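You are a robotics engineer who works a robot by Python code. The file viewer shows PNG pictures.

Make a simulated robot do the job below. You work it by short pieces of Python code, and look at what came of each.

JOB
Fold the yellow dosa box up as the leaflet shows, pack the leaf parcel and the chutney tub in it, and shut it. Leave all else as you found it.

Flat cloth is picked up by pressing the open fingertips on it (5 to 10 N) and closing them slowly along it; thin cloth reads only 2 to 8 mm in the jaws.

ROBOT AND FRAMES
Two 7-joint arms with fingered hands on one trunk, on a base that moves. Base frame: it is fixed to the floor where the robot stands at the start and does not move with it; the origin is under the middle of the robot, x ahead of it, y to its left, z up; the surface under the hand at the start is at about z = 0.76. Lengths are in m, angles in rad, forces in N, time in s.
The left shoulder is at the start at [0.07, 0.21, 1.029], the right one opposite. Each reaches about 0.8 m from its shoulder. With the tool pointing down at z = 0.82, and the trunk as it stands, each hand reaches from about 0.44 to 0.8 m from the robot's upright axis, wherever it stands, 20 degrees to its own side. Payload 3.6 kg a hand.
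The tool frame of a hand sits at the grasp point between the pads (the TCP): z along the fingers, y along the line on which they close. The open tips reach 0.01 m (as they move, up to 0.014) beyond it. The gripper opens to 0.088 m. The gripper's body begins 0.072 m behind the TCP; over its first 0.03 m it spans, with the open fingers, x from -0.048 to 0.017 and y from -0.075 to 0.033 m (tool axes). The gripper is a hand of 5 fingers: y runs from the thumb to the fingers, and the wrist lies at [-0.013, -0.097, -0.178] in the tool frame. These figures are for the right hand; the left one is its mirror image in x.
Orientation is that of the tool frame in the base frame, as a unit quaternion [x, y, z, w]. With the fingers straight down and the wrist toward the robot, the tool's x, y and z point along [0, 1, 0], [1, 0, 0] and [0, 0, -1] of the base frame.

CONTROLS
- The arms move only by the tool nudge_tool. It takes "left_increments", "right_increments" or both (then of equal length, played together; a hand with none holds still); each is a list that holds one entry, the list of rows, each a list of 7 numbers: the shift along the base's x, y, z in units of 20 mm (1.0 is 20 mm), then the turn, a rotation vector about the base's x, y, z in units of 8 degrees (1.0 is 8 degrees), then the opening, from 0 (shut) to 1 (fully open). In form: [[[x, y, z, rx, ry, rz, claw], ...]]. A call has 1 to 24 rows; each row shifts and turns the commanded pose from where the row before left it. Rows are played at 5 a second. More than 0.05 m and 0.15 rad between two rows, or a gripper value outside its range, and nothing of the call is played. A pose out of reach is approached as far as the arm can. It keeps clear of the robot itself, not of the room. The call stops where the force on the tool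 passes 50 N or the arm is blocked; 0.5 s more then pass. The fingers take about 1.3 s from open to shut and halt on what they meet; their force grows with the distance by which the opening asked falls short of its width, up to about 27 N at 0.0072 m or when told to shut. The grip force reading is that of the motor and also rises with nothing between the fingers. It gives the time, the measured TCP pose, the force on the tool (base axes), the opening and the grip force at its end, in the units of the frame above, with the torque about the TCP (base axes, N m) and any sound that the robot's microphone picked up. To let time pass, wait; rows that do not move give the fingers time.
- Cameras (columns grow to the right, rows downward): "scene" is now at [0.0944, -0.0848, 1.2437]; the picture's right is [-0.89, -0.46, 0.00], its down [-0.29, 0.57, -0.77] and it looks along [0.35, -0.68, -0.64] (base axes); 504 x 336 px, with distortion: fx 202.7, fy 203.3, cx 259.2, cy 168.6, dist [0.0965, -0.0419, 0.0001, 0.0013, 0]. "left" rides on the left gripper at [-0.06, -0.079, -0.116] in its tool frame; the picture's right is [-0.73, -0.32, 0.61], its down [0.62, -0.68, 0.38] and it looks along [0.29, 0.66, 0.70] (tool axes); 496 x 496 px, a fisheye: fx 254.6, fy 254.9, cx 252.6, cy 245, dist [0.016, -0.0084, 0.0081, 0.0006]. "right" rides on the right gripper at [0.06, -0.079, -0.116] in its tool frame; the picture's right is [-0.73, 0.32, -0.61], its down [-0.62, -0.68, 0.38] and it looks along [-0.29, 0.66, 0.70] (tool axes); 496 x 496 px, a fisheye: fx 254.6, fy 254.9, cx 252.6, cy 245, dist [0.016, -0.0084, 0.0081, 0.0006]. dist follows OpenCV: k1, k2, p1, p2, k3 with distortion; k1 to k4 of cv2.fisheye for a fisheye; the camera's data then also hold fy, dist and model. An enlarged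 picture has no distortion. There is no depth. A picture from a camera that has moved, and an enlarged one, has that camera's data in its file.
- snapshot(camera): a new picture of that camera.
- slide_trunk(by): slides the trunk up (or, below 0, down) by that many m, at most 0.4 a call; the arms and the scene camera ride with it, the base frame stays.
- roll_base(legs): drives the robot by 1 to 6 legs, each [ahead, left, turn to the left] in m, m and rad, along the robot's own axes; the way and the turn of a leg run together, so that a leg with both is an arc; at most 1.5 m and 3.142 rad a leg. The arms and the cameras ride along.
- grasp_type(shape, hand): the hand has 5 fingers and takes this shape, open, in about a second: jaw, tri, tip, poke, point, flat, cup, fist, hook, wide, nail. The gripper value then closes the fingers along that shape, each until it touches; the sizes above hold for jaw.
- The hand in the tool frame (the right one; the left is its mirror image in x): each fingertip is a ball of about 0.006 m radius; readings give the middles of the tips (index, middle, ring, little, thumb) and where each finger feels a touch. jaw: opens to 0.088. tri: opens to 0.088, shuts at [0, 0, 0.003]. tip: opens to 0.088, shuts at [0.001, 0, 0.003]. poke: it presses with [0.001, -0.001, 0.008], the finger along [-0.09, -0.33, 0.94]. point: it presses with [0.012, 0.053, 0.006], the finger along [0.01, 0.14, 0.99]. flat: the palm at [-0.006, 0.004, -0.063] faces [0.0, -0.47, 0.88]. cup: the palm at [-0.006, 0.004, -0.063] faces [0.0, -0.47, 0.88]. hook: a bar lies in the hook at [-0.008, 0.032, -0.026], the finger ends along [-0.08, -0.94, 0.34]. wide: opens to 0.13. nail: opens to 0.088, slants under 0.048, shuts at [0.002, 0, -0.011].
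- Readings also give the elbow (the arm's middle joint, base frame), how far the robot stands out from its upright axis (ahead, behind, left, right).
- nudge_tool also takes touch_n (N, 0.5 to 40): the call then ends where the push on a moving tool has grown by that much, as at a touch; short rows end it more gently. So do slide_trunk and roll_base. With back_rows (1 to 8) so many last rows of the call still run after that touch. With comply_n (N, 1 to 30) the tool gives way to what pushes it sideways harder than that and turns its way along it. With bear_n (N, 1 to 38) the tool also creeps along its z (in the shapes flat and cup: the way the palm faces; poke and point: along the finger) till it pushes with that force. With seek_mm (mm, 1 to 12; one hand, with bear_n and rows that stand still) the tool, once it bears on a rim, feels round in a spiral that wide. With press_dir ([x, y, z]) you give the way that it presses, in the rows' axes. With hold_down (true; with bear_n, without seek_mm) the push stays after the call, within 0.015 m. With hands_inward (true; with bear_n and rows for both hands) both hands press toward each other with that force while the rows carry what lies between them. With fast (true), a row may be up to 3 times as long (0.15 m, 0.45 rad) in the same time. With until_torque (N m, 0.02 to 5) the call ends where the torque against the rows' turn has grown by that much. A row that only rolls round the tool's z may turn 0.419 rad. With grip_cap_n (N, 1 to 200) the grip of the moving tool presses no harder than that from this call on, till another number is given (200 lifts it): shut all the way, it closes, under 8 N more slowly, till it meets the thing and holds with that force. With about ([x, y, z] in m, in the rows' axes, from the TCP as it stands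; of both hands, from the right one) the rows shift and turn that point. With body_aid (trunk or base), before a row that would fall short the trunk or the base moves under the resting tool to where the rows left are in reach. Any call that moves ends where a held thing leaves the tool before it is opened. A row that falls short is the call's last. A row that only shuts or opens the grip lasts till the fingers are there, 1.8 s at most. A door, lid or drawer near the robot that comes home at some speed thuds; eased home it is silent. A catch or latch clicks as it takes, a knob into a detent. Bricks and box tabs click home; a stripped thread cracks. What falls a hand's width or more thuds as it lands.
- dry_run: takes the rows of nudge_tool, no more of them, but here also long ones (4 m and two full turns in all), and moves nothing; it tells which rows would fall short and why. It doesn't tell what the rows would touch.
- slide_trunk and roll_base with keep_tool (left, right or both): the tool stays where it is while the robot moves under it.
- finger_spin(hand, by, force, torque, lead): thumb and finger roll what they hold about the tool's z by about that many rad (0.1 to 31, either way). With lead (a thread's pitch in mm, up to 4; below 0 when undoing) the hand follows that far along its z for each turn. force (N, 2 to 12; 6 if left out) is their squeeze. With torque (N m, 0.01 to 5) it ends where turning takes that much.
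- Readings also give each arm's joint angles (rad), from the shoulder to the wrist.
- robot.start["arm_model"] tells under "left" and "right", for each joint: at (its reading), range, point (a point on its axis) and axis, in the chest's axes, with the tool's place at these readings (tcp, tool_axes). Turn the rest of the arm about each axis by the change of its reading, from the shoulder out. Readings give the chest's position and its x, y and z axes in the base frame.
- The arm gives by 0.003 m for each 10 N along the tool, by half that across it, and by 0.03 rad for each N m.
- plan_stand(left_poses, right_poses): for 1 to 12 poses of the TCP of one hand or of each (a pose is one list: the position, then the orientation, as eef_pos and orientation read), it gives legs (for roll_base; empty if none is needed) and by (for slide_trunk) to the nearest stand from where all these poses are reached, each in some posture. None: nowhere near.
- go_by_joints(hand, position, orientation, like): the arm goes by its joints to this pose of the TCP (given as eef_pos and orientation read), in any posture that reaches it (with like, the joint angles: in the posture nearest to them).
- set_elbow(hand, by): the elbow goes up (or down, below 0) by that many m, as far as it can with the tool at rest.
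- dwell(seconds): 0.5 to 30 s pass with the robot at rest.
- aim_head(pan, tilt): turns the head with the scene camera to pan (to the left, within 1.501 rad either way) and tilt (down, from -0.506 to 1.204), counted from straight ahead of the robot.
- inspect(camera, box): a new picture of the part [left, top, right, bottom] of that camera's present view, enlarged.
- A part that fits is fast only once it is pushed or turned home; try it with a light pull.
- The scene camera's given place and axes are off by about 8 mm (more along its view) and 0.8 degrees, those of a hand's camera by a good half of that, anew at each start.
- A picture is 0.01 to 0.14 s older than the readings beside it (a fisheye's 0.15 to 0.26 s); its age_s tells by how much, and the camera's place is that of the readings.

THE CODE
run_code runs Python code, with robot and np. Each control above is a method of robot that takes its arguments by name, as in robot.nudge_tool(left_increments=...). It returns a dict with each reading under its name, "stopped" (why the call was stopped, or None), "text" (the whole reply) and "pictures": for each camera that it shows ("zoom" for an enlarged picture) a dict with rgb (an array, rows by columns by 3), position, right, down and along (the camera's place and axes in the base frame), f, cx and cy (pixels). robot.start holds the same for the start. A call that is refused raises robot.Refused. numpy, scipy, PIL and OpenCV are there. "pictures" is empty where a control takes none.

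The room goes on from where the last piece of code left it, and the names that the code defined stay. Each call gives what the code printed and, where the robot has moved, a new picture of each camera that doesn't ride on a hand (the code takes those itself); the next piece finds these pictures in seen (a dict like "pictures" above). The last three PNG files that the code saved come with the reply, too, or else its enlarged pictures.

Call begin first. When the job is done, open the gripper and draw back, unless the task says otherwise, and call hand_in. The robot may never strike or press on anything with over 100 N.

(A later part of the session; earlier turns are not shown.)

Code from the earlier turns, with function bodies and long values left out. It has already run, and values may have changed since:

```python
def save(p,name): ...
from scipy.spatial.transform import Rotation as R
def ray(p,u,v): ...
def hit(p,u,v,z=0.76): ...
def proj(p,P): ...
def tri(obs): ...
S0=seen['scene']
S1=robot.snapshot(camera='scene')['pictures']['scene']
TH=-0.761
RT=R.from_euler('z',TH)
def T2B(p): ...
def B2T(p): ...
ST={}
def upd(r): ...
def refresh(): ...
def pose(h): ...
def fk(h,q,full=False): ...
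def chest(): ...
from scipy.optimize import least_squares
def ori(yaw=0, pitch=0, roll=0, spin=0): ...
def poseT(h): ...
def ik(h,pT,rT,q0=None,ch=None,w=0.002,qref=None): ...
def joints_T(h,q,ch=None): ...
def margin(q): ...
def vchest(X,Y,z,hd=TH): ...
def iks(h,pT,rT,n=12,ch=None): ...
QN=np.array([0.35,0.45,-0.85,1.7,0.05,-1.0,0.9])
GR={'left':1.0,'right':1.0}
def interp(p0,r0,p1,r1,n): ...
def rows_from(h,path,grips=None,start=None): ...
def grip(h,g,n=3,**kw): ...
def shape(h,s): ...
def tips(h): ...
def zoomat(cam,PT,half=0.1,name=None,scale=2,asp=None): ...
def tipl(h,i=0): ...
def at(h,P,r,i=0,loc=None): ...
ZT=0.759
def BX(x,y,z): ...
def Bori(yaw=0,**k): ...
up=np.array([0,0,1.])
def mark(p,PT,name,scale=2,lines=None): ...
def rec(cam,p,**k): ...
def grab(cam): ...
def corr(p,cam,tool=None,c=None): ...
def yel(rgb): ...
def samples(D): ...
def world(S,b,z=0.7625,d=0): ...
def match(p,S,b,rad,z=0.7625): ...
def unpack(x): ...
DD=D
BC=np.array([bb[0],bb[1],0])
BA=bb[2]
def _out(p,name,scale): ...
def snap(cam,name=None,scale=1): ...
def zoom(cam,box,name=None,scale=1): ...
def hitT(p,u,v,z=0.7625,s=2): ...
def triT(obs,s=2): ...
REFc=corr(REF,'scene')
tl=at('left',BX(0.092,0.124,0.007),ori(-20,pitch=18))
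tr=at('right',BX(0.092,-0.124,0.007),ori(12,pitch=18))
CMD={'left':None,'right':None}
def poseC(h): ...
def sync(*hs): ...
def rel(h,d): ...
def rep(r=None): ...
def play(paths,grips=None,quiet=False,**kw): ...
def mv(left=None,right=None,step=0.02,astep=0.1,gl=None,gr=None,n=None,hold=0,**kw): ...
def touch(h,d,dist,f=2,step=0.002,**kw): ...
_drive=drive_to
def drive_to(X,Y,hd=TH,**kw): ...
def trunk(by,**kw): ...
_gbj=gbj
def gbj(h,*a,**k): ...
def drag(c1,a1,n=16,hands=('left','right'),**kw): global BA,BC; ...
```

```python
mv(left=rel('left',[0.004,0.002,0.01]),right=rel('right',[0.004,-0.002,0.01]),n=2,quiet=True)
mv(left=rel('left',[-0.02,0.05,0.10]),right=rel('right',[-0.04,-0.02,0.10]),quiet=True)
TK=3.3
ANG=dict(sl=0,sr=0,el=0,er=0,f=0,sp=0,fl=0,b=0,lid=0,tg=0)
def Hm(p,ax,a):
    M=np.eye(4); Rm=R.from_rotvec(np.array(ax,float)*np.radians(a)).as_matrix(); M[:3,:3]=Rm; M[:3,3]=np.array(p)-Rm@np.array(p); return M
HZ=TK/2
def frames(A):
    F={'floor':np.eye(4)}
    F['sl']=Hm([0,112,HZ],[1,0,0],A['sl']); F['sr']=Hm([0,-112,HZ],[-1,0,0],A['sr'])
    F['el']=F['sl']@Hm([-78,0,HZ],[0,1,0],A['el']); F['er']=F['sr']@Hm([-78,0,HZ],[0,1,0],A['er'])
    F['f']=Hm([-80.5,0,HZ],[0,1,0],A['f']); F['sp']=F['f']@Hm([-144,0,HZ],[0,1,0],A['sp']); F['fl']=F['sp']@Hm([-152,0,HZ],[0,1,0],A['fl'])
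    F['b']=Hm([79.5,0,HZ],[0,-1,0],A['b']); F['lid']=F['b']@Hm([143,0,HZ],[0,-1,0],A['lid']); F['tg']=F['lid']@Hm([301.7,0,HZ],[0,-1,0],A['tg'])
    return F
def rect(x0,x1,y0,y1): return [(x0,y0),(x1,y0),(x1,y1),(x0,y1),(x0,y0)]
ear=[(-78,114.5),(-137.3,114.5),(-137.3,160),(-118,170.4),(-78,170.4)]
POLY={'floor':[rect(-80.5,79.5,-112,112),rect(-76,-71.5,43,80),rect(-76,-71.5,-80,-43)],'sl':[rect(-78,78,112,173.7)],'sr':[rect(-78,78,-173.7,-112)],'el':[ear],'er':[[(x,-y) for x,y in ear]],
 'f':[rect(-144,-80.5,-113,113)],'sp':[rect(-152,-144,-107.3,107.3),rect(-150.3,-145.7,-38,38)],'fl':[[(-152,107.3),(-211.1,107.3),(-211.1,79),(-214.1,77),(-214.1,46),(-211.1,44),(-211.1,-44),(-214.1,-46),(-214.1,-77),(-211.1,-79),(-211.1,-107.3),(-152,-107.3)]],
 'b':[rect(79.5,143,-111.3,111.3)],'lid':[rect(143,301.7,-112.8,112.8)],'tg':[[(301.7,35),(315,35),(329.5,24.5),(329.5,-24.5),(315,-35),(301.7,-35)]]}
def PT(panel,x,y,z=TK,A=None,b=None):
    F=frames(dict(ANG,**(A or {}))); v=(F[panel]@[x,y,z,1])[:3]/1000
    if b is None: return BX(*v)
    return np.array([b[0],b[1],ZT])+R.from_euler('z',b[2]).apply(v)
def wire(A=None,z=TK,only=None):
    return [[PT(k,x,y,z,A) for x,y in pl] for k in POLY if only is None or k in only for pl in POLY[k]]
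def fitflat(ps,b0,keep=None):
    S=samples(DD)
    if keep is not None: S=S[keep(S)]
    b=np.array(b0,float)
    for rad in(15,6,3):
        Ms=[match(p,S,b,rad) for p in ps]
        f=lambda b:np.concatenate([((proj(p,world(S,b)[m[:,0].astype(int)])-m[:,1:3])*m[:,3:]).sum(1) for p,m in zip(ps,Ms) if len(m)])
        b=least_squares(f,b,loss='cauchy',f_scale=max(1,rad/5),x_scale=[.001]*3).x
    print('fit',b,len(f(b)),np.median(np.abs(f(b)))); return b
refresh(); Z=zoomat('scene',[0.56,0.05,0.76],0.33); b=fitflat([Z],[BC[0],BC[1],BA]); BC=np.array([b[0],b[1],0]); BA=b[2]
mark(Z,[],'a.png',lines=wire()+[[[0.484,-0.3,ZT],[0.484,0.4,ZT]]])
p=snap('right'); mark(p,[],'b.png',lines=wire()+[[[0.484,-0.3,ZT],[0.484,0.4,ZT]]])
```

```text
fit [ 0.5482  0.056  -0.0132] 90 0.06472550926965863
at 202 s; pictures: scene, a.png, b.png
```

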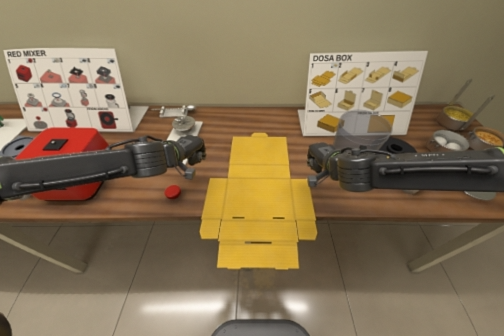

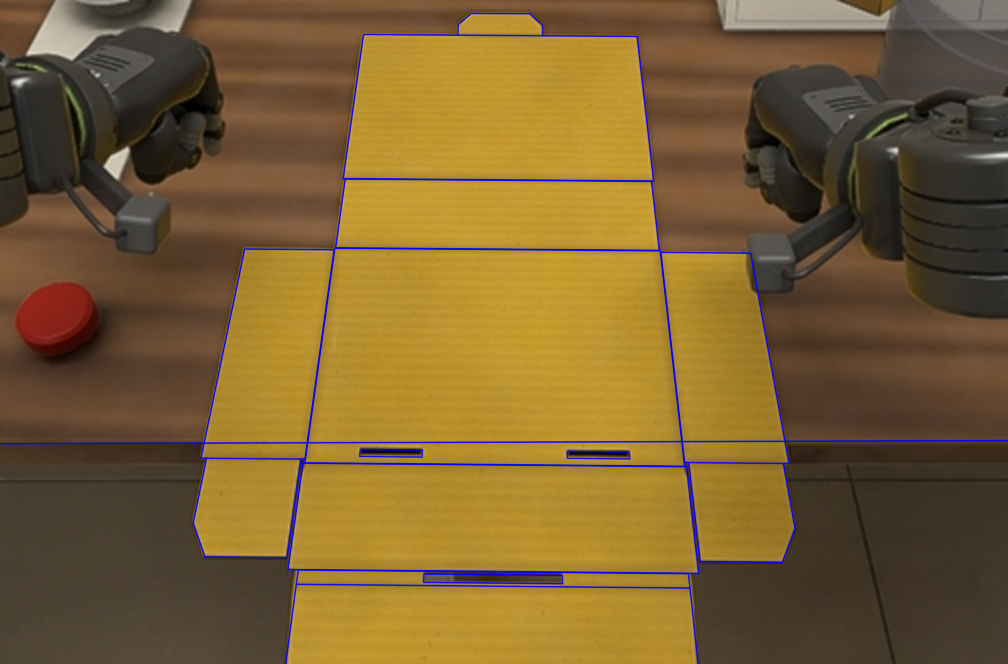

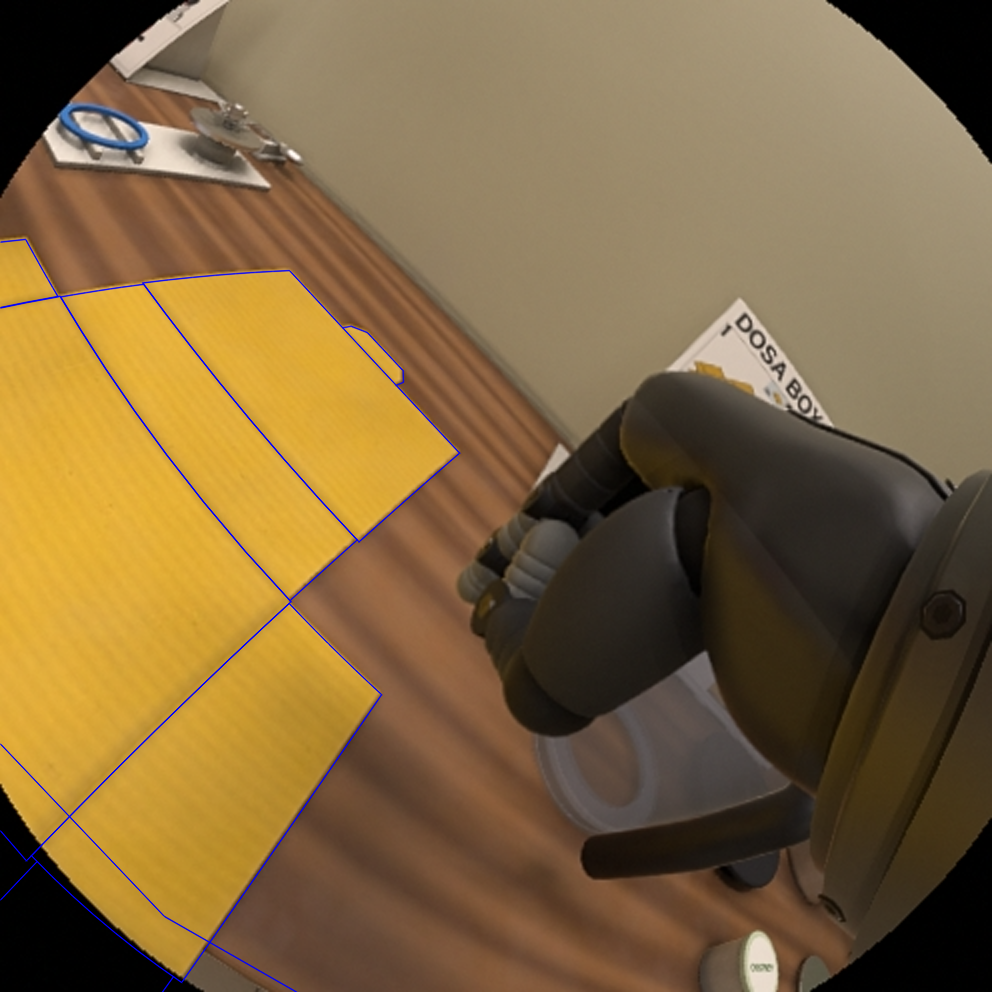

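```python
def chain(pts,r,n=4):
    out=[]
    for (a,ra),(b,rb) in zip(zip(pts[:-1],r[:-1]),zip(pts[1:],r[1:])):
        for t in np.linspace(0,1,n): out.append([*(np.array(a)*(1-t)+np.array(b)*t),ra*(1-t)+rb*t])
    return out
BODY=chain([(0,12,-78),(-5,-35,-108),(-13,-75,-150),(-13,-97,-178),(-13,-130,-222)],[20,24,34,38,45])+chain([(-30,8,-80),(-27,-35,-108)],[18,22])+chain([(64,-90,-128),(10,-85,-160)],[24,12])
CURL=[]
for x,dz in((-8,0),(-22,-5),(-35,-12)): CURL+=chain([(x,22,-70+dz),(x,22,-30+dz),(x,3,-24+dz),(x,-4,-39+dz)],[10,9,8,7],3)
THB=chain([(0,-52,-90),(0,-32,-52),(4,-22,-26),(6,-3,-34)],[20,15,9,8])
HM={'poke':np.array(chain([(2,0,3.5),(3,7,-12),(5,20,-34),(7,24,-70)],[6.5,8,9.5,11])+CURL+THB+BODY)/1000}
def hand_sph(h,p,r,shape=None):
    S=HM[shape or ST[h+'_shape']].copy()
    if h=='left': S[:,0]*=-1
    return np.c_[p+r.apply(S[:,:3]),S[:,3]]
def d_table(S):
    dx=0.484-S[:,0]; dz=np.maximum(S[:,2]-ZT,0.725-S[:,2])
    return np.where((dx>0)&(dz>0),np.hypot(dx,dz),np.maximum(dx,dz))-S[:,3]
def d_panel(S,k,A=None):
    F=frames(dict(ANG,**(A or {})))[k]; loc=R.from_euler('z',-BA).apply(S[:,:3]-BC-[0,0,ZT])*1000
    loc=(np.linalg.inv(F)@np.c_[loc,np.ones(len(loc))].T).T[:,:3]; P=np.array(POLY[k][0]); lo=np.r_[P.min(0),0]; hi=np.r_[P.max(0),TK]
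    return np.linalg.norm(np.maximum(0,np.maximum(lo-loc,loc-hi)),axis=1)/1000-S[:,3]
def d_jug(S):
    d1=np.hypot(np.maximum(np.hypot(S[:,0]-0.70,S[:,1]+0.275)-0.078,0),np.maximum(S[:,2]-0.945,0))
    d2=np.hypot(np.maximum(np.hypot(S[:,0]-0.60,S[:,1]+0.225)-0.03,0),np.maximum(S[:,2]-0.93,0))
    return np.minimum(d1,d2)-S[:,3]
def arm_sph(h,q,ch=None):
    P=joints_T(h,q,ch); return np.array(chain([P[1],P[3],P[5]],[0.06,0.06,0.048],6))
def check(h,path,q0=None,ch=None,As=None,panels=(),every=1,skip=0,shape=None):
    q=np.array(ST[h+'_joint angles']) if q0 is None else q0
    for i,(p,r) in enumerate(path):
        q,e,er=ik(h,p,r,q,ch)
        if i%every and i!=len(path)-1: continue
        S=hand_sph(h,p,r,shape); Sa=np.vstack([S,arm_sph(h,q,ch)])
        s=' '.join(f"{k}:{d_panel(S[skip:],k,As[i] if As else None).min()*1000:.0f}({d_panel(S[skip:],k,As[i] if As else None).argmin()+skip})" for k in panels)
        print(i,np.round(p,3),f"e{e*1000:.0f},{er:.2f} m{margin(q):.2f} tab{d_table(Sa).min()*1000:.0f}({d_table(Sa).argmin()}) jug{d_jug(Sa).min()*1000:.0f}",s,np.round(q,1))
    return q
TIP={'right':np.array([0.0017,-0.0005,0.0037]),'left':np.array([-0.002,0.001,0.003])}
def wallpose(h,th,x,rad,off,pitch,yaw):
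    s=1 if h=='left' else -1; k='sl' if h=='left' else 'sr'
    return at(h,PT(k,x,s*(112+rad),-off,{k:th}),Bori(-s*yaw,pitch=pitch),loc=TIP[h])
key=[(0,-82,85,20,72,55),(0,-82,50,20,72,55),(15,-80,48,14,70,55),(30,-70,48,10,60,58),(45,-55,48,8,50,60),(60,-45,48,7,40,62),(90,-40,48,7,30,65),(120,-40,48,7,20,65),(140,-40,48,7,15,65)]
path=[wallpose('right',*k) for k in key]; As=[{'sr':k[0]} for k in key]
for X,zc in((0.055,1.137),(0.0,1.1),(0.0,1.03)):
    print(X,zc); check('right',path,QN,vchest(X,0.05,zc),As,('sr','er','f','fl'))
```

```text
0.055 1.137
0 [ 0.463 -0.144  0.741] e0,0.00 m0.24 tab4(35) jug93 sr:24(0) er:26(0) f:80(0) fl:109(1) [-0.   0.7 -0.6  1.3  0.   1.2  0.6]
1 [ 0.464 -0.109  0.741] e0,0.00 m0.32 tab4(35) jug106 sr:7(3) er:-3(5) f:46(0) fl:81(5) [-0.   0.7 -0.6  1.3  0.   1.1  0.5]
2 [ 0.466 -0.109  0.76 ] e0,0.00 m0.42 tab10(35) jug104 sr:3(3) er:-3(3) f:43(0) fl:83(2) [-0.1  0.8 -0.6  1.5  0.   1.   0.5]
3 [ 0.476 -0.106  0.777] e0,0.00 m0.65 tab12(0) jug94 sr:-7(3) er:-4(3) f:43(0) fl:91(1) [ 0.   0.9 -0.7  1.6  0.   0.8  0.7]
4 [ 0.491 -0.099  0.791] e0,0.00 m0.77 tab23(0) jug80 sr:-6(3) er:11(3) f:47(0) fl:103(46) [ 0.2  1.  -0.8  1.7 -0.1  0.5  0.8]
5 [ 0.502 -0.089  0.801] e0,0.00 m0.68 tab33(0) jug73 sr:-5(3) er:22(3) f:52(0) fl:110(46) [ 0.5  1.1 -1.1  1.8 -0.2  0.4  1.1]
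6 [ 0.508 -0.066  0.812] e0,0.00 m0.61 tab44(0) jug75 sr:-0(2) er:30(3) f:56(0) fl:112(46) [ 1.   1.1 -1.6  1.9 -0.4  0.2  1.4]
7 [ 0.508 -0.04   0.81 ] e0,0.00 m0.40 tab41(0) jug75 sr:0(0) er:32(1) f:54(0) fl:109(46) [ 1.5  0.9 -2.2  2.  -0.3 -0.   1.5]
8 [ 0.508 -0.025  0.802] e0,0.00 m0.25 tab33(0) jug80 sr:0(0) er:32(0) f:48(0) fl:105(46) [ 1.6  0.8 -2.3  1.9 -0.2 -0.1  1.6]
0.0 1.1
0 [ 0.463 -0.144  0.741] e0,0.00 m0.33 tab4(35) jug93 sr:24(0) er:26(0) f:80(0) fl:109(1) [ 0.1  0.7 -0.6  1.3  0.   1.1  0.7]
1 [ 0.464 -0.109  0.741] e0,0.00 m0.41 tab4(35) jug106 sr:7(3) er:-3(5) f:46(0) fl:81(5) [ 0.1  0.7 -0.7  1.3  0.   1.   0.6]
2 [ 0.466 -0.109  0.76 ] e0,0.00 m0.51 tab10(35) jug104 sr:3(3) er:-3(3) f:43(0) fl:83(2) [ 0.1  0.8 -0.6  1.5  0.   0.9  0.7]
3 [ 0.476 -0.106  0.777] e0,0.00 m0.71 tab12(0) jug94 sr:-7(3) er:-4(3) f:43(0) fl:91(1) [ 0.2  0.9 -0.7  1.6 -0.   0.7  0.8]
4 [ 0.491 -0.099  0.791] e0,0.00 m0.84 tab23(0) jug80 sr:-6(3) er:11(3) f:47(0) fl:103(46) [ 0.4  1.  -0.9  1.7 -0.1  0.5  1. ]
5 [ 0.502 -0.089  0.801] e0,0.00 m0.78 tab33(0) jug73 sr:-5(3) er:22(3) f:52(0) fl:110(46) [ 0.7  1.1 -1.2  1.7 -0.3  0.4  1.3]
6 [ 0.508 -0.066  0.812] e0,0.00 m0.74 tab44(0) jug75 sr:-0(2) er:30(3) f:56(0) fl:112(46) [ 1.2  1.  -1.6  1.8 -0.5  0.3  1.7]
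7 [ 0.508 -0.04   0.81 ] e0,0.00 m0.44 tab41(0) jug75 sr:0(0) er:32(1) f:54(0) fl:109(46) [ 1.6  0.9 -2.1  1.8 -0.5  0.1  1.9]
8 [ 0.508 -0.025  0.802] e0,0.00 m0.27 tab33(0) jug80 sr:0(0) er:32(0) f:48(0) fl:105(46) [ 1.7  0.7 -2.3  1.8 -0.5  0.1  2. ]
0.0 1.03
0 [ 0.463 -0.144  0.741] e0,0.00 m0.51 tab4(35) jug93 sr:24(0) er:26(0) f:80(0) fl:109(1) [ 0.   0.9 -0.5  1.6  0.1  0.9  0.7]
1 [ 0.464 -0.109  0.741] e0,0.00 m0.60 tab4(35) jug106 sr:7(3) er:-3(5) f:46(0) fl:81(5) [ 0.   0.8 -0.5  1.6  0.1  0.8  0.7]
2 [ 0.466 -0.109  0.76 ] e0,0.00 m0.68 tab10(35) jug104 sr:3(3) er:-3(3) f:43(0) fl:83(2) [ 0.   0.9 -0.5  1.7  0.1  0.7  0.7]
3 [ 0.476 -0.106  0.777] e0,0.00 m0.70 tab12(0) jug94 sr:-7(3) er:-4(3) f:43(0) fl:91(1) [ 0.2  1.  -0.7  1.8 -0.   0.6  0.9]
4 [ 0.491 -0.099  0.791] e0,0.00 m0.66 tab23(0) jug80 sr:-6(3) er:11(3) f:47(0) fl:103(46) [ 0.5  1.1 -0.9  1.9 -0.2  0.4  1.2]
5 [ 0.502 -0.089  0.801] e0,0.00 m0.63 tab33(0) jug73 sr:-5(3) er:22(3) f:52(0) fl:110(46) [ 0.9  1.2 -1.3  1.9 -0.4  0.3  1.6]
6 [ 0.508 -0.066  0.812] e0,0.00 m0.62 tab44(0) jug75 sr:-0(2) er:30(3) f:56(0) fl:112(46) [ 1.4  1.1 -1.7  1.9 -0.7  0.3  2. ]
7 [ 0.508 -0.04   0.81 ] e0,0.00 m0.44 tab41(0) jug75 sr:0(0) er:32(1) f:54(0) fl:109(46) [ 1.8  0.9 -2.1  1.9 -0.9  0.2  2.4]
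8 [ 0.508 -0.025  0.802] e0,0.00 m0.28 tab33(0) jug80 sr:0(0) er:32(0) f:48(0) fl:105(46) [ 1.9  0.8 -2.3  1.9 -0.9  0.2  2.5]
at 202 s; pictures: none, as the robot has not moved
```

```python
def press(h,P,r,N=10):
    t=at(h,np.array(P)+[0,0,0.006],r,loc=TIP[h])
    mv(**{h:(t[0]+0.05*up,r)},step=0.025,quiet=True); mv(**{h:(t[0]+0.006*up,r)},step=0.012,quiet=True)
    touch(h,[0,0,-1],0.014,2,quiet=True)
    r=upd(robot.nudge_tool(**{h+'_increments':[[[0,0,0,0,0,0,GR[h]]]*4]},bear_n=N,hold_down=True,press_dir=[0,0,-1])); CMD[h]=None; rep(r); print(tips(h)[0])
press('left',PT('floor',-35,-30),Bori(-55,pitch=15),10)
t0=wallpose('right',0,-82,95,22,72,55)
mv(right=([0.46,-0.17,0.88],ori(40,pitch=40)),step=0.025)
mv(right=(t0[0]+[-0.015,0,0.06],t0[1]),step=0.02)
print(np.array(ST['right_joint angles']),B2T(ST['right_elbow']))
check('right',[(t0[0]+[-0.015,0,0.0],t0[1]),t0],panels=('sr','er'))
```

```text
L p[0.5132 0.0295 0.7709] F[ 0.7  1.4 11.5] w0.0 g0.0 m0.62 | R p[ 0.5915 -0.0965  0.878 ] F[ 0.3 -0.2  0.3] w0.0 g0.1 m0.39 |  t 209.5
   > left_mean force [1.04 0.71 9.25]
   > left_still pressing with: 10
   > left_touch: [[-0.0046, 0.0052, 0.0088], -, -, -, -]
   > right_mean force [0.14 0.12 0.26]
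[0.5123 0.0269 0.7684]
L p[0.5129 0.027  0.7706] F[ 1.5 -0.7  8.8] w0.0 g0.1 m0.62 | R p[ 0.4604 -0.1693  0.8776] F[ 0.3 -0.  -0.1] w0.0 g0.0 m0.23 |  t 212.2
   > left_still pressing with: 10
   > left_touch: [[-0.0041, 0.0028, 0.0094], -, -, -, -]
L p[0.5128 0.027  0.7706] F[ 2.1 -0.5  9.7] w0.0 g0.0 m0.62 | R p[ 0.4488 -0.1545  0.8063] F[0.6 0.8 0.6] w0.0 g0.1 m-0.00 |  t 213.9
   > left_still pressing with: 10
   > left_touch: [[-0.0041, 0.0044, 0.0091], -, -, -, -]
   > right hand out of reach, approached as far as the arm can: row 7 (row 7: joint 6, 7 at its end (1 is at the shoulder); short by 0.009 m and 0.07 rad)
[ 1.213  1.033 -2.505  1.691 -1.997 -1.415  3.005] [ 0.2785 -0.4135  1.054 ]
0 [ 0.448 -0.154  0.739] e20,0.09 m0.02 tab19(34) jug106 sr:38(0) er:36(0) [ 0.8  1.  -2.1  1.5 -2.1 -1.4  3. ]
1 [ 0.463 -0.154  0.739] e23,0.10 m0.02 tab4(34) jug91 sr:33(0) er:36(0) [ 0.9  0.9 -2.2  1.5 -2.1 -1.4  3. ]
at 214 s; pictures: scene
```

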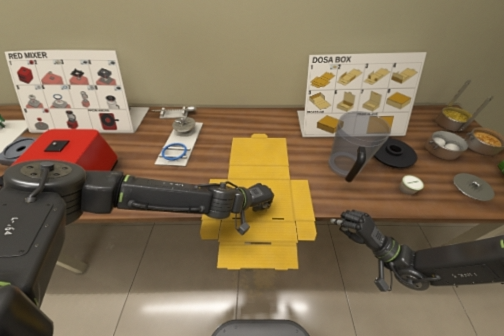

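```python
mv(right=([0.45,-0.2,0.93],ori(45,pitch=55)),step=0.025)
def sweep(h,q1,n=10):
    q0=np.array(ST[h+'_joint angles']); c,A=chest(); o=[]
    for t in np.linspace(0,1,n):
        q=q0+(q1-q0)*t; p,ax=fk(h,q); p=B2T(c+A@p); U,_,V=np.linalg.svd(A@ax); r=RT.inv()*R.from_matrix(U@V)
        S=np.vstack([hand_sph(h,p,r,'poke'),arm_sph(h,q)]); o.append((np.round(p,2).tolist(),int(d_table(S).min()*1000),int(d_jug(S).min()*1000)))
    return o
tg=([0.45,-0.22,0.93],ori(45,pitch=65))
q,e,er=ik('right',*tg,np.array([0.1,0.7,-0.5,1.8,0,0.6,0.6])); print(q,e,er,np.array(ST['right_joint angles'])); print(sweep('right',q))
```

```text
L p[0.5128 0.027  0.7706] F[ 0.9 -0.1  9.5] w0.0 g0.0 m0.62 | R p[ 0.4476 -0.1643  0.8395] F[ 0.2 -0.1  0. ] w0.0 g0.0 m-0.01 |  t 214.8
   > left_still pressing with: 10
   > left_touch: [[-0.0033, 0.004, 0.0097], -, -, -, -]
   > right hand out of reach, approached as far as the arm can: row 2 (row 2: joint 3, 7 at its end (1 is at the shoulder); short by 0.009 m and 0.017 rad)
[-0.0317  1.639  -0.8542  2.0561  0.9626  1.0155  0.1174] 4.1718996381161486e-05 0.00012523020701900138 [ 1.37   1.192 -2.543  1.866 -2.023 -1.241  3.011]
[([0.45, -0.16, 0.84], 81, 107), ([0.48, -0.2, 0.78], 17, 80), ([0.47, -0.24, 0.73], 2, 84), ([0.44, -0.26, 0.69], 13, 110), ([0.4, -0.26, 0.67], 44, 137), ([0.37, -0.24, 0.69], 67, 156), ([0.36, -0.21, 0.73], 76, 162), ([0.37, -0.2, 0.78], 88, 151), ([0.41, -0.2, 0.86], 115, 129), ([0.45, -0.22, 0.93], 163, 112)]
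at 215 s; pictures: scene
```

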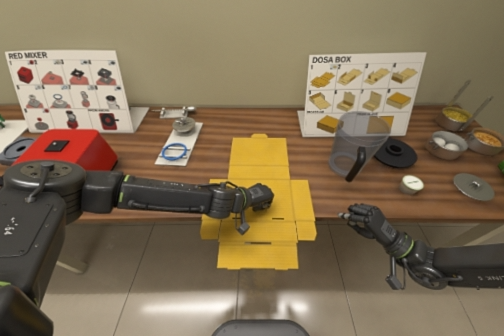

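```python
sync('right')
mv(right=([0.46,-0.17,0.89],ori(35,pitch=30)),step=0.02)
mv(right=([0.50,-0.14,1.0],ori(20,pitch=15)),step=0.02)
print(np.array(ST['right_joint angles']),B2T(ST['right_elbow']))
tg=([0.50,-0.16,0.98],ori(40,pitch=50))
for qq in iks('right',*tg,n=10): print(qq,joints_T('right',qq)[3])
```

```text
L p[0.5131 0.0294 0.7704] F[-0.7  2.9 10.4] w0.0 g0.1 m0.62 | R p[ 0.4592 -0.1714  0.8884] F[ 0.1 -0.1 -0.3] w0.0 g0.1 m0.11 |  t 218.2
   > left_still pressing with: 10
   > left_touch: [[-0.005, 0.0047, 0.0091], -, -, -, -]
L p[0.5129 0.0293 0.7708] F[-1.9  2.9 10.9] w0.0 g0.1 m0.62 | R p[ 0.5001 -0.1402  0.9979] F[ 0.5 -0.1  0. ] w0.0 g0.0 m0.03 |  t 220.4
   > left_still pressing with: 10
   > left_touch: [[-0.0043, 0.0058, 0.0093], -, -, -, -]
[ 1.897  1.328 -1.88   2.482  0.859 -0.942  1.075] [ 0.2235 -0.4512  1.1587]
[ 0.2749  1.6162 -0.7621  2.3215  1.5242  0.3402 -0.2468] [ 0.1478 -0.4665  1.1369]
[-0.2924  0.7847  0.2509  2.3215  1.5398 -0.5347 -0.58  ] [ 0.092  -0.3812  0.9259]
[-0.5165  1.3033  0.1834  2.3214  0.5463  0.0428  0.6167] [ 0.1133 -0.4564  1.0569]
at 220 s; pictures: scene
```

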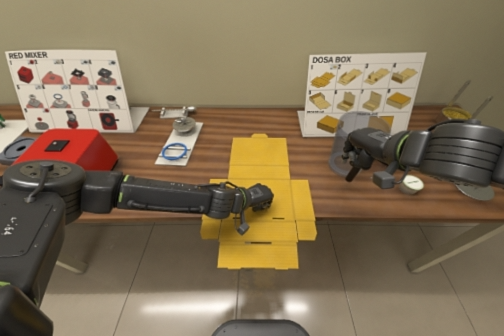

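```python
tg=([0.50,-0.15,0.91],ori(45,pitch=50))
q,e,er=ik('right',*tg,np.array([0.0,0.9,-0.5,1.9,0.1,0.3,0.7])); print(q,e,er); sw=sweep('right',q); print(sw)
if min(min(s[1:]) for s in sw)>30: gbj('right',*tg,q)
print(B2T(ST['right_elbow'])); rep()
```

```text
[-0.2496  1.2281 -0.2353  2.149   0.2127  0.2141  0.78  ] 2.349899087681215e-05 3.0189157774132943e-05
[([0.5, -0.14, 1.0], 230, 116), ([0.51, -0.12, 0.99], 225, 117), ([0.52, -0.1, 0.99], 220, 114), ([0.52, -0.09, 0.98], 215, 112), ([0.53, -0.08, 0.98], 209, 107), ([0.53, -0.09, 0.97], 201, 98), ([0.53, -0.09, 0.96], 191, 86), ([0.52, -0.11, 0.95], 177, 71), ([0.51, -0.13, 0.93], 161, 60), ([0.5, -0.15, 0.91], 142, 60)]
right gbj None [ 0.4998 -0.1504  0.9105] [-0.269  1.215 -0.211  2.159  0.162  0.204  0.822]
[ 0.1252 -0.4461  1.018 ]
L p[0.5147 0.0266 0.7697] F[ 3.9 -2.4 10.3] w0.0 g0.2 m0.62 | R p[ 0.4998 -0.1504  0.9105] F[0.2 0.6 0.4] w0.0 g0.0 m0.35 |  t 224.8
at 225 s; pictures: scene
```

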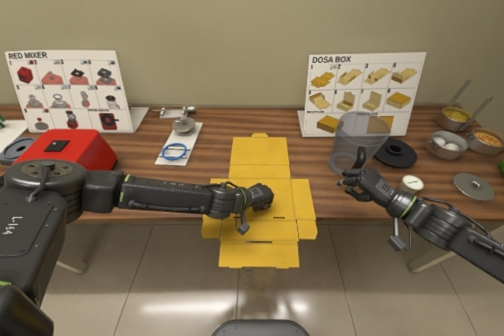

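```python
def hold(h,N=10,d=(0,0,-1),n=3):
    r=upd(robot.nudge_tool(**{h+'_increments':[[[0,0,0,0,0,0,GR[h]]]*n]},bear_n=N,hold_down=True,press_dir=[float(x) for x in T2B(d)])); CMD[h]=None; rep(r); return r
hold('left',10)
mv(right=(t0[0]+[-0.015,0,0.07],t0[1]),step=0.02)
mv(right=(t0[0]+[-0.012,0,0.0],t0[1]),step=0.01,touch_n=4)
print(np.array(ST['right_joint angles']),B2T(ST['right_elbow']),tips('right')[0])
Z=zoomat('scene',[0.48,-0.1,0.76],0.15); mark(Z,tips('right'),'a.png',lines=wire())
p=snap('right'); mark(p,tips('right'),'b.png',lines=wire()+[[[0.484,-0.3,ZT],[0.484,0.4,ZT]]])
```

```text
L p[0.5148 0.0266 0.7697] F[ 3.2 -2.8  9.5] w0.0 g0.0 m0.62 | R p[ 0.4999 -0.1503  0.9106] F[ 0.4 -0.4  0.4] w0.0 g0.0 m0.35 |  t 225.8
   > left_mean force [ 4.09 -1.85  9.48]
   > left_still pressing with: 10
   > left_touch: [[-0.0032, 0.0065, 0.0088], -, -, -, -]
   > right_mean force [ 0.25 -0.07 -0.04]
L p[0.5146 0.0265 0.7697] F[ 3.3 -2.1  9.8] w0.0 g0.0 m0.62 | R p[ 0.4466 -0.1529  0.8061] F[ 1.1  0.  -0.4] w0.0 g0.1 m0.41 |  t 227.5
   > left_still pressing with: 10
   > left_touch: [[-0.0025, 0.0056, 0.0089], -, -, -, -]
L p[0.5143 0.0266 0.7697] F[ 3.2 -2.3  8.9] w0.0 g0.0 m0.61 | R p[ 0.453  -0.1524  0.7381] F[ 0.3 -0.4  0.9] w0.0 g0.1 m0.23 |  t 230.9
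   > left_still pressing with: 10
   > left_touch: [[-0.0026, 0.0053, 0.0088], -, -, -, -]
[-0.105  0.728 -0.52   1.307 -0.031  1.18   0.606] [ 0.1273 -0.3529  0.8947] [ 0.4531 -0.148   0.7383]
at 231 s; pictures: scene, a.png, b.png
```

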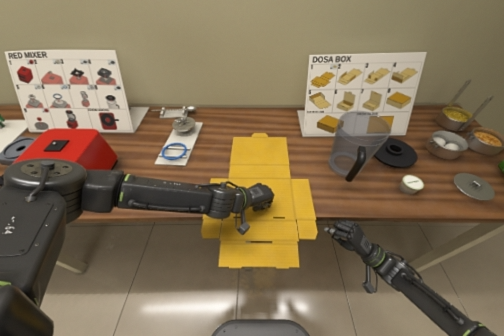

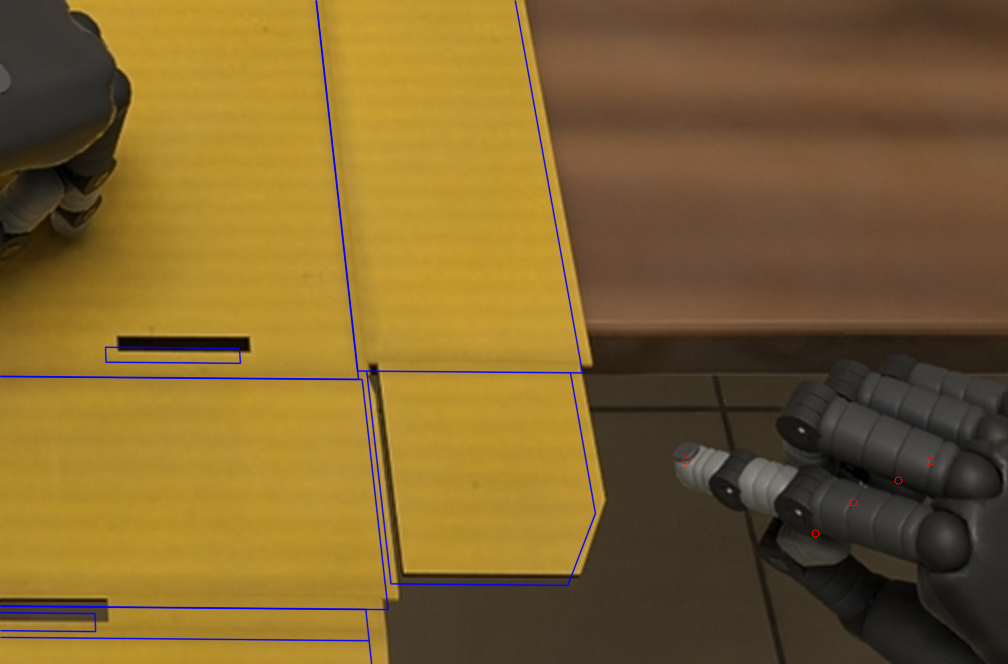

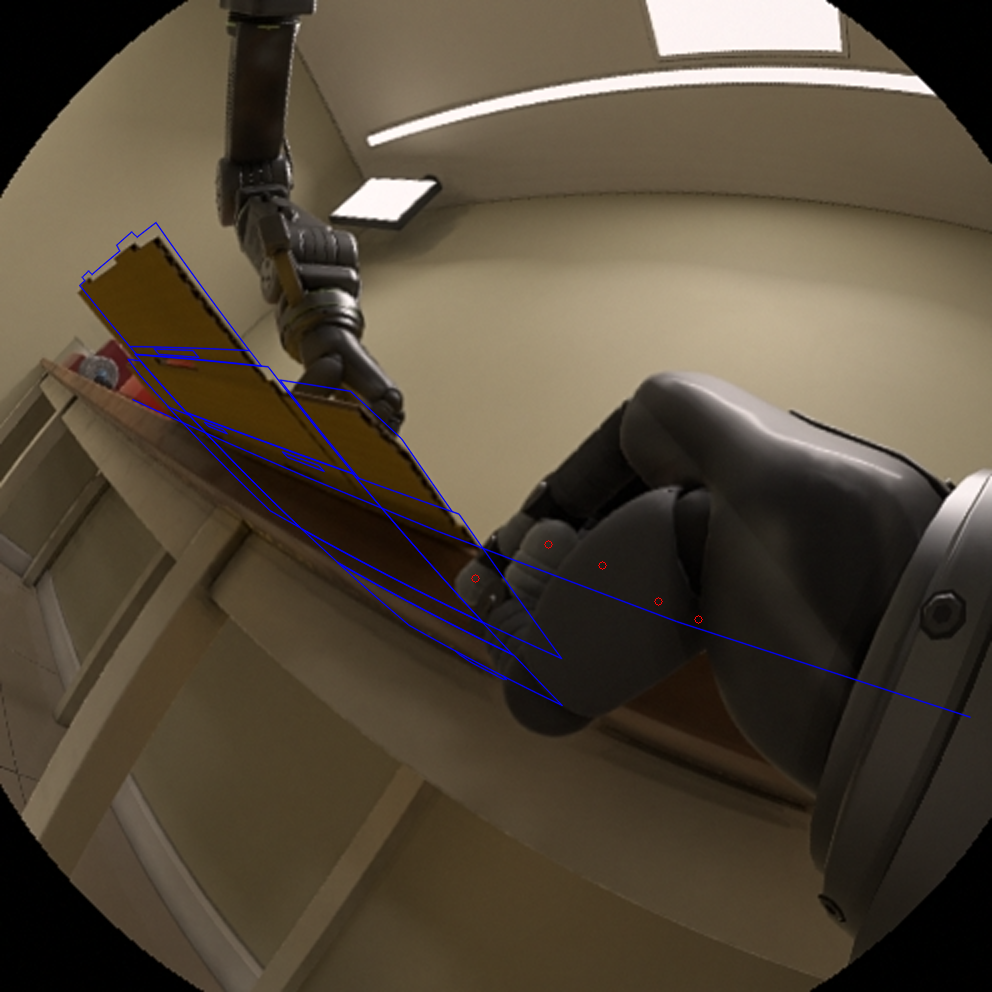

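```python
print(hitT(Z,900,368,0.768),hitT(Z,802,425,0.768))
Z=zoomat('scene',[0.56,0.05,0.76],0.33); b=fitflat([Z],[BC[0],BC[1],BA],keep=lambda S:S[:,0]>-100); BC=np.array([b[0],b[1],0]); BA=b[2]
mv(right=wallpose('right',0,-94,50,22,76,55),step=0.008,touch_n=3)
mv(right=wallpose('right',0,-88,50,14,76,55),step=0.003,touch_n=3)
for th,x,off in[(8,-84,12),(16,-80,12),(24,-76,11)]:
    mv(right=wallpose('right',th,x,50,off,75,55),step=0.004,hold=3); print(tips('right')[0])
Z=zoomat('scene',[0.48,-0.07,0.76],0.15); mark(Z,tips('right')[:1],'a.png',lines=wire({'sr':24},only=['sr','er']))
p=snap('right'); mark(p,[],'b.png')
```

```text
[ 0.466  -0.2019  0.768 ] [ 0.4496 -0.1712  0.768 ]
fit [ 0.5507  0.0533 -0.0102] 65 0.06397680359044677
L p[0.5143 0.0268 0.7697] F[ 3.2 -2.2 10.9] w0.0 g0.0 m0.61 | R p[ 0.4534 -0.1097  0.7384] F[-1.2 -0.3 -0.1] w0.0 g0.0 m0.23 |  t 233.2
   > left_still pressing with: 10
   > left_touch: [[-0.0034, 0.006, 0.009], -, -, -, -]
L p[0.5143 0.0268 0.7697] F[ 3.2 -0.9 10. ] w0.0 g0.0 m0.61 | R p[ 0.4588 -0.1084  0.7474] F[-0.5 -0.6  0.6] w0.0 g0.1 m0.26 |  t 234.4
   > left_still pressing with: 10
   > left_touch: [[-0.0028, 0.006, 0.0087], -, -, -, -]
   > right_touch: [[0.0059, 0.0134, -0.0148], -, -, -, -]
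L p[0.5142 0.0268 0.7697] F[ 2.4 -1.5 10.2] w0.0 g0.1 m0.61 | R p[ 0.4642 -0.1118  0.7572] F[-0.2 -1.3 -1.2] w0.0 g0.1 m0.29 |  t 235.7
   > left_mean force [ 2.24 -1.25  9.91]
   > left_still pressing with: 10
   > left_touch: [[-0.003, 0.006, 0.0089], -, -, -, -]
   > right_mean force [-0.67 -0.65 -1.54]
   > right_touch: [[0.0056, 0.012, -0.0103], -, -, -, -]
[ 0.4634 -0.1089  0.7565]
L p[0.5138 0.0279 0.7696] F[ 1.8 -0.9 10.2] w0.0 g0.1 m0.61 | R p[ 0.4688 -0.1132  0.7634] F[ 1.2 -1.7 -0.3] w0.0 g0.0 m0.31 |  t 237.5
   > left_mean force [ 2.09 -0.84 10.19]
   > left_still pressing with: 10
   > left_touch: [[-0.0032, 0.0067, 0.0091], -, -, -, -]
   > right_mean force [-0.77 -1.81 -1.81]
   > right_touch: [[0.0061, 0.0072, -0.0082], -, -, -, -]
[ 0.4649 -0.112   0.7576]
L p[0.5138 0.0278 0.7696] F[ 2.1  0.7 10.2] w0.0 g0.0 m0.61 | R p[ 0.4725 -0.1122  0.7706] F[-2.  -2.6 -3. ] w0.0 g0.0 m0.34 |  t 238.9
   > left_mean force [ 2.67 -0.27 10.13]
   > left_still pressing with: 10
   > left_touch: [[-0.0029, 0.0062, 0.0095], -, -, -, -]
   > right_mean force [-2.04 -2.33 -1.94]
   > right_touch: [[0.0054, 0.001, -0.0056], -, -, -, -]
[ 0.4663 -0.1136  0.7626]
at 239 s; pictures: scene, a.png, b.png
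```

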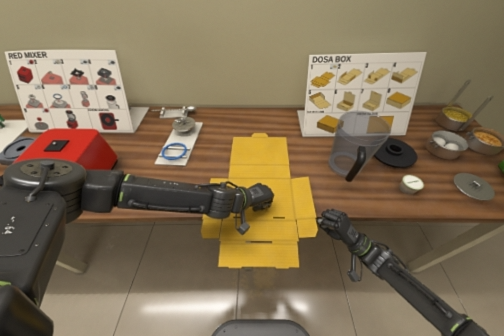

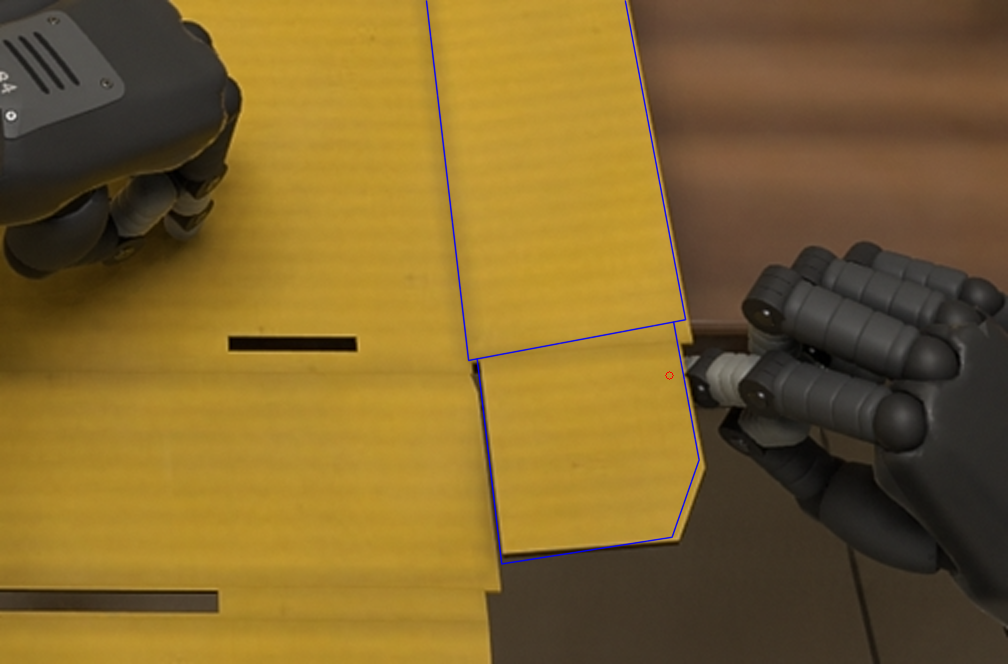

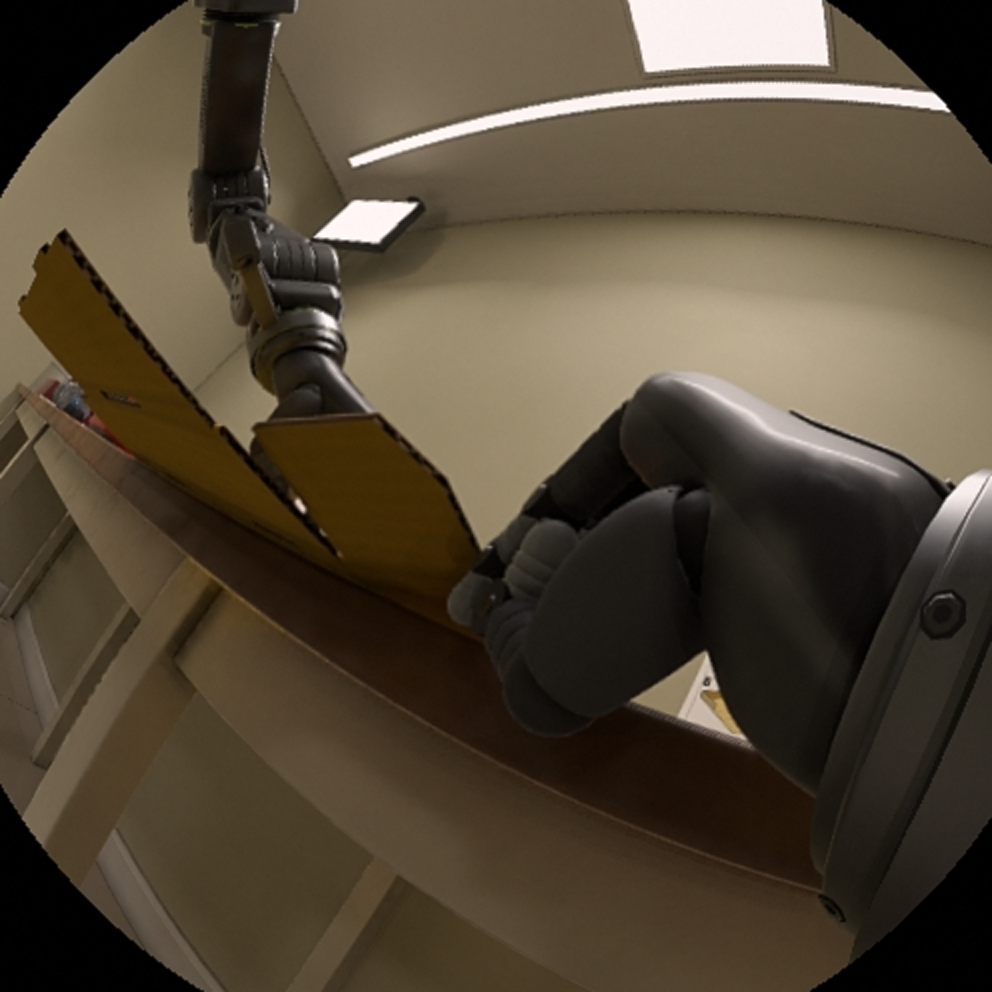

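```python
for th,x,rad,off in[(32,-72,42,9),(42,-66,40,7)]:
    mv(right=wallpose('right',th,x,rad,off,73,57),step=0.004,hold=2); print(tips('right')[0])
Z=zoomat('scene',[0.48,-0.07,0.76],0.15); mark(Z,tips('right')[:1],'a.png',lines=wire({'sr':42},only=['sr','er']))
p=snap('right'); mark(p,[],'b.png')
```

```text
L p[0.514  0.0298 0.7701] F[ 2.   3.3 11.4] w0.0 g0.0 m0.61 | R p[ 0.4747 -0.1064  0.7768] F[-3.9 -7.5 -1.1] w0.0 g0.1 m0.39 |  t 240.5
   > left_mean force [ 2.71  4.11 10.76]
   > left_still pressing with: 10
   > left_touch: [[-0.0044, 0.0038, 0.0095], -, -, -, -]
   > right_mean force [-3.38 -7.63 -0.89]
   > right_touch: [[0.0069, 0.0029, -0.0071], -, -, -, -]
[ 0.4704 -0.1071  0.7698]
L p[0.5139 0.0298 0.7701] F[1.1 4.5 9.7] w0.0 g0.0 m0.61 | R p[ 0.4823 -0.0994  0.7833] F[-2.3 -6.5 -0.7] w0.0 g0.1 m0.42 |  t 241.8
   > left_mean force [ 1.33  4.23 10.59]
   > left_still pressing with: 10
   > left_touch: [[-0.0031, 0.0073, 0.0094], -, -, -, -]
   > right_mean force [-3.23 -7.45 -0.42]
   > right_touch: [[0.0062, 0.0042, -0.007], -, -, -, -]
[ 0.4785 -0.0982  0.7774]
at 242 s; pictures: scene, a.png, b.png
```

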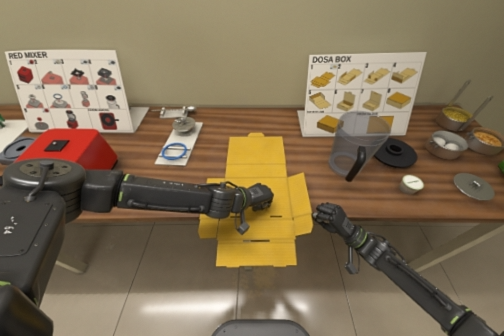

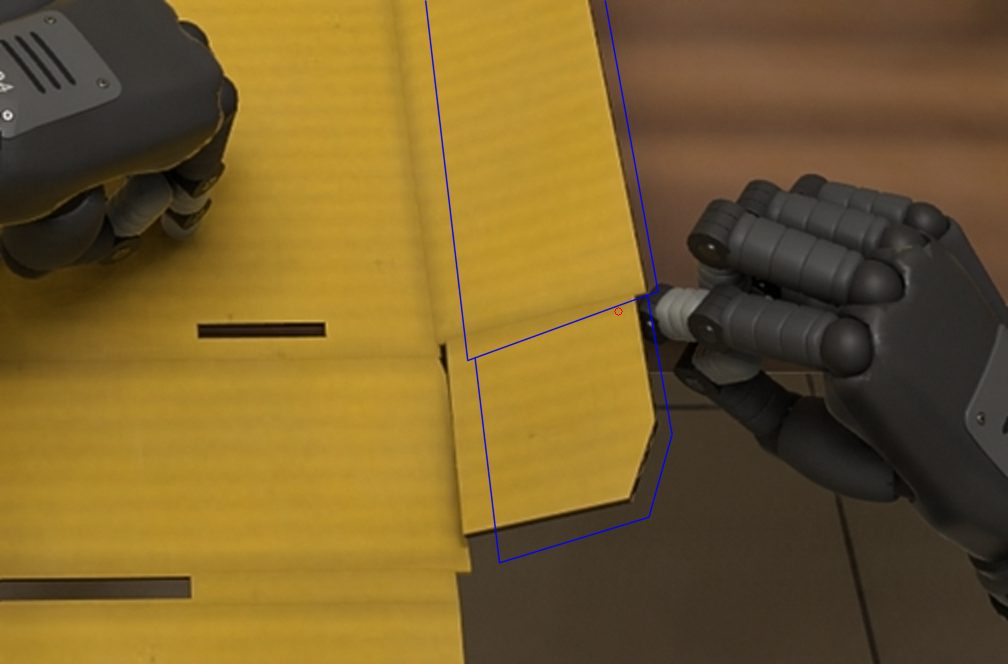

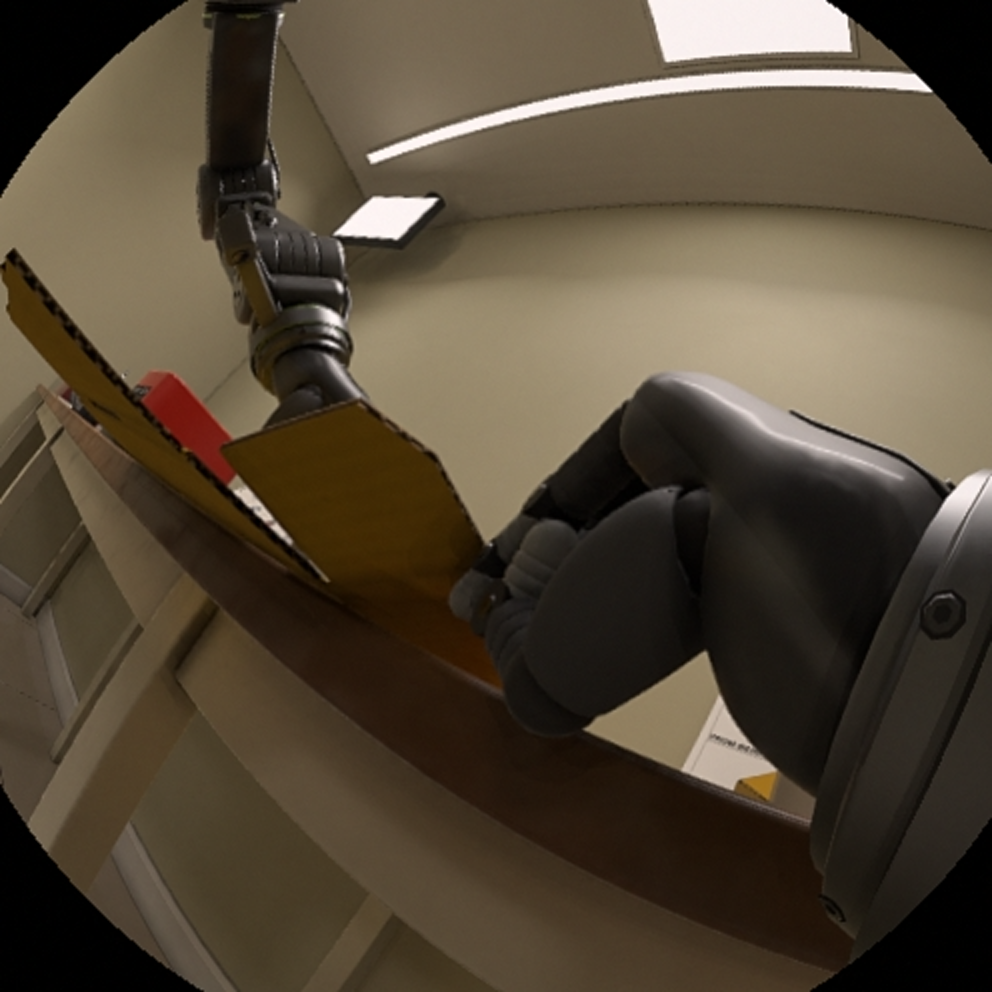

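```python
hold('left',22,n=5)
def refit(keep=lambda S:(S[:,0]>85)|((S[:,1]>0)&(S[:,0]>-100)),name=None,A=None,c=(0.60,0.05,0.76),half=0.33):
    global BC,BA
    Z=zoomat('scene',c,half); b=fitflat([Z],[BC[0],BC[1],BA],keep=keep); BC=np.array([b[0],b[1],0]); BA=b[2]
    if name: mark(Z,[],name,lines=wire(A))
    return Z
refit()
def inB(P): return R.from_euler('z',-BA).apply(np.array(P)-BC-[0,0,ZT])*1000
def ang_fit(p,panel,xyz,uv,key=None,A=None,s=2,rng=(-20,190)):
    key=key or panel; ths=np.arange(*rng,0.5)
    e=[np.linalg.norm((proj(p,T2B(PT(panel,*xyz,dict(A or {},**{key:t}))))[0]+.5)*s-.5-uv) for t in ths]; i=int(np.argmin(e)); return float(ths[i]),round(float(e[i]),1)
print(ang_fit(Z,'sr',(-78,-173.7,TK),(647,294)), inB(tips('right')[0]), inB(poseT('right')[0]), inB(tips('left')[0]))
```

```text
L p[0.5142 0.0295 0.7699] F[ 0.9  4.7 21.8] w0.0 g0.1 m0.62 | R p[ 0.4822 -0.0991  0.7837] F[-1.5 -7.2 -0.2] w0.0 g0.0 m0.42 |  t 243.0
   > left_mean force [ 0.7   5.17 18.38]
   > left_still pressing with: 22
   > left_touch: [[-0.0032, 0.0073, 0.0091], -, -, -, -]
   > right_mean force [-1.72 -6.64 -0.1 ]
   > right_touch: [[0.0063, 0.0053, -0.006], -, -, -, -]
fit [0.5534 0.0638 0.008 ] 54 0.06294034191794222
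(27.0, 1.6) [ -75.4744 -162.3532   19.236 ] [ -72.4938 -162.3287   24.7   ] [-38.3949 -37.5      8.5584]
at 243 s; pictures: scene, 266_zoom.png
```

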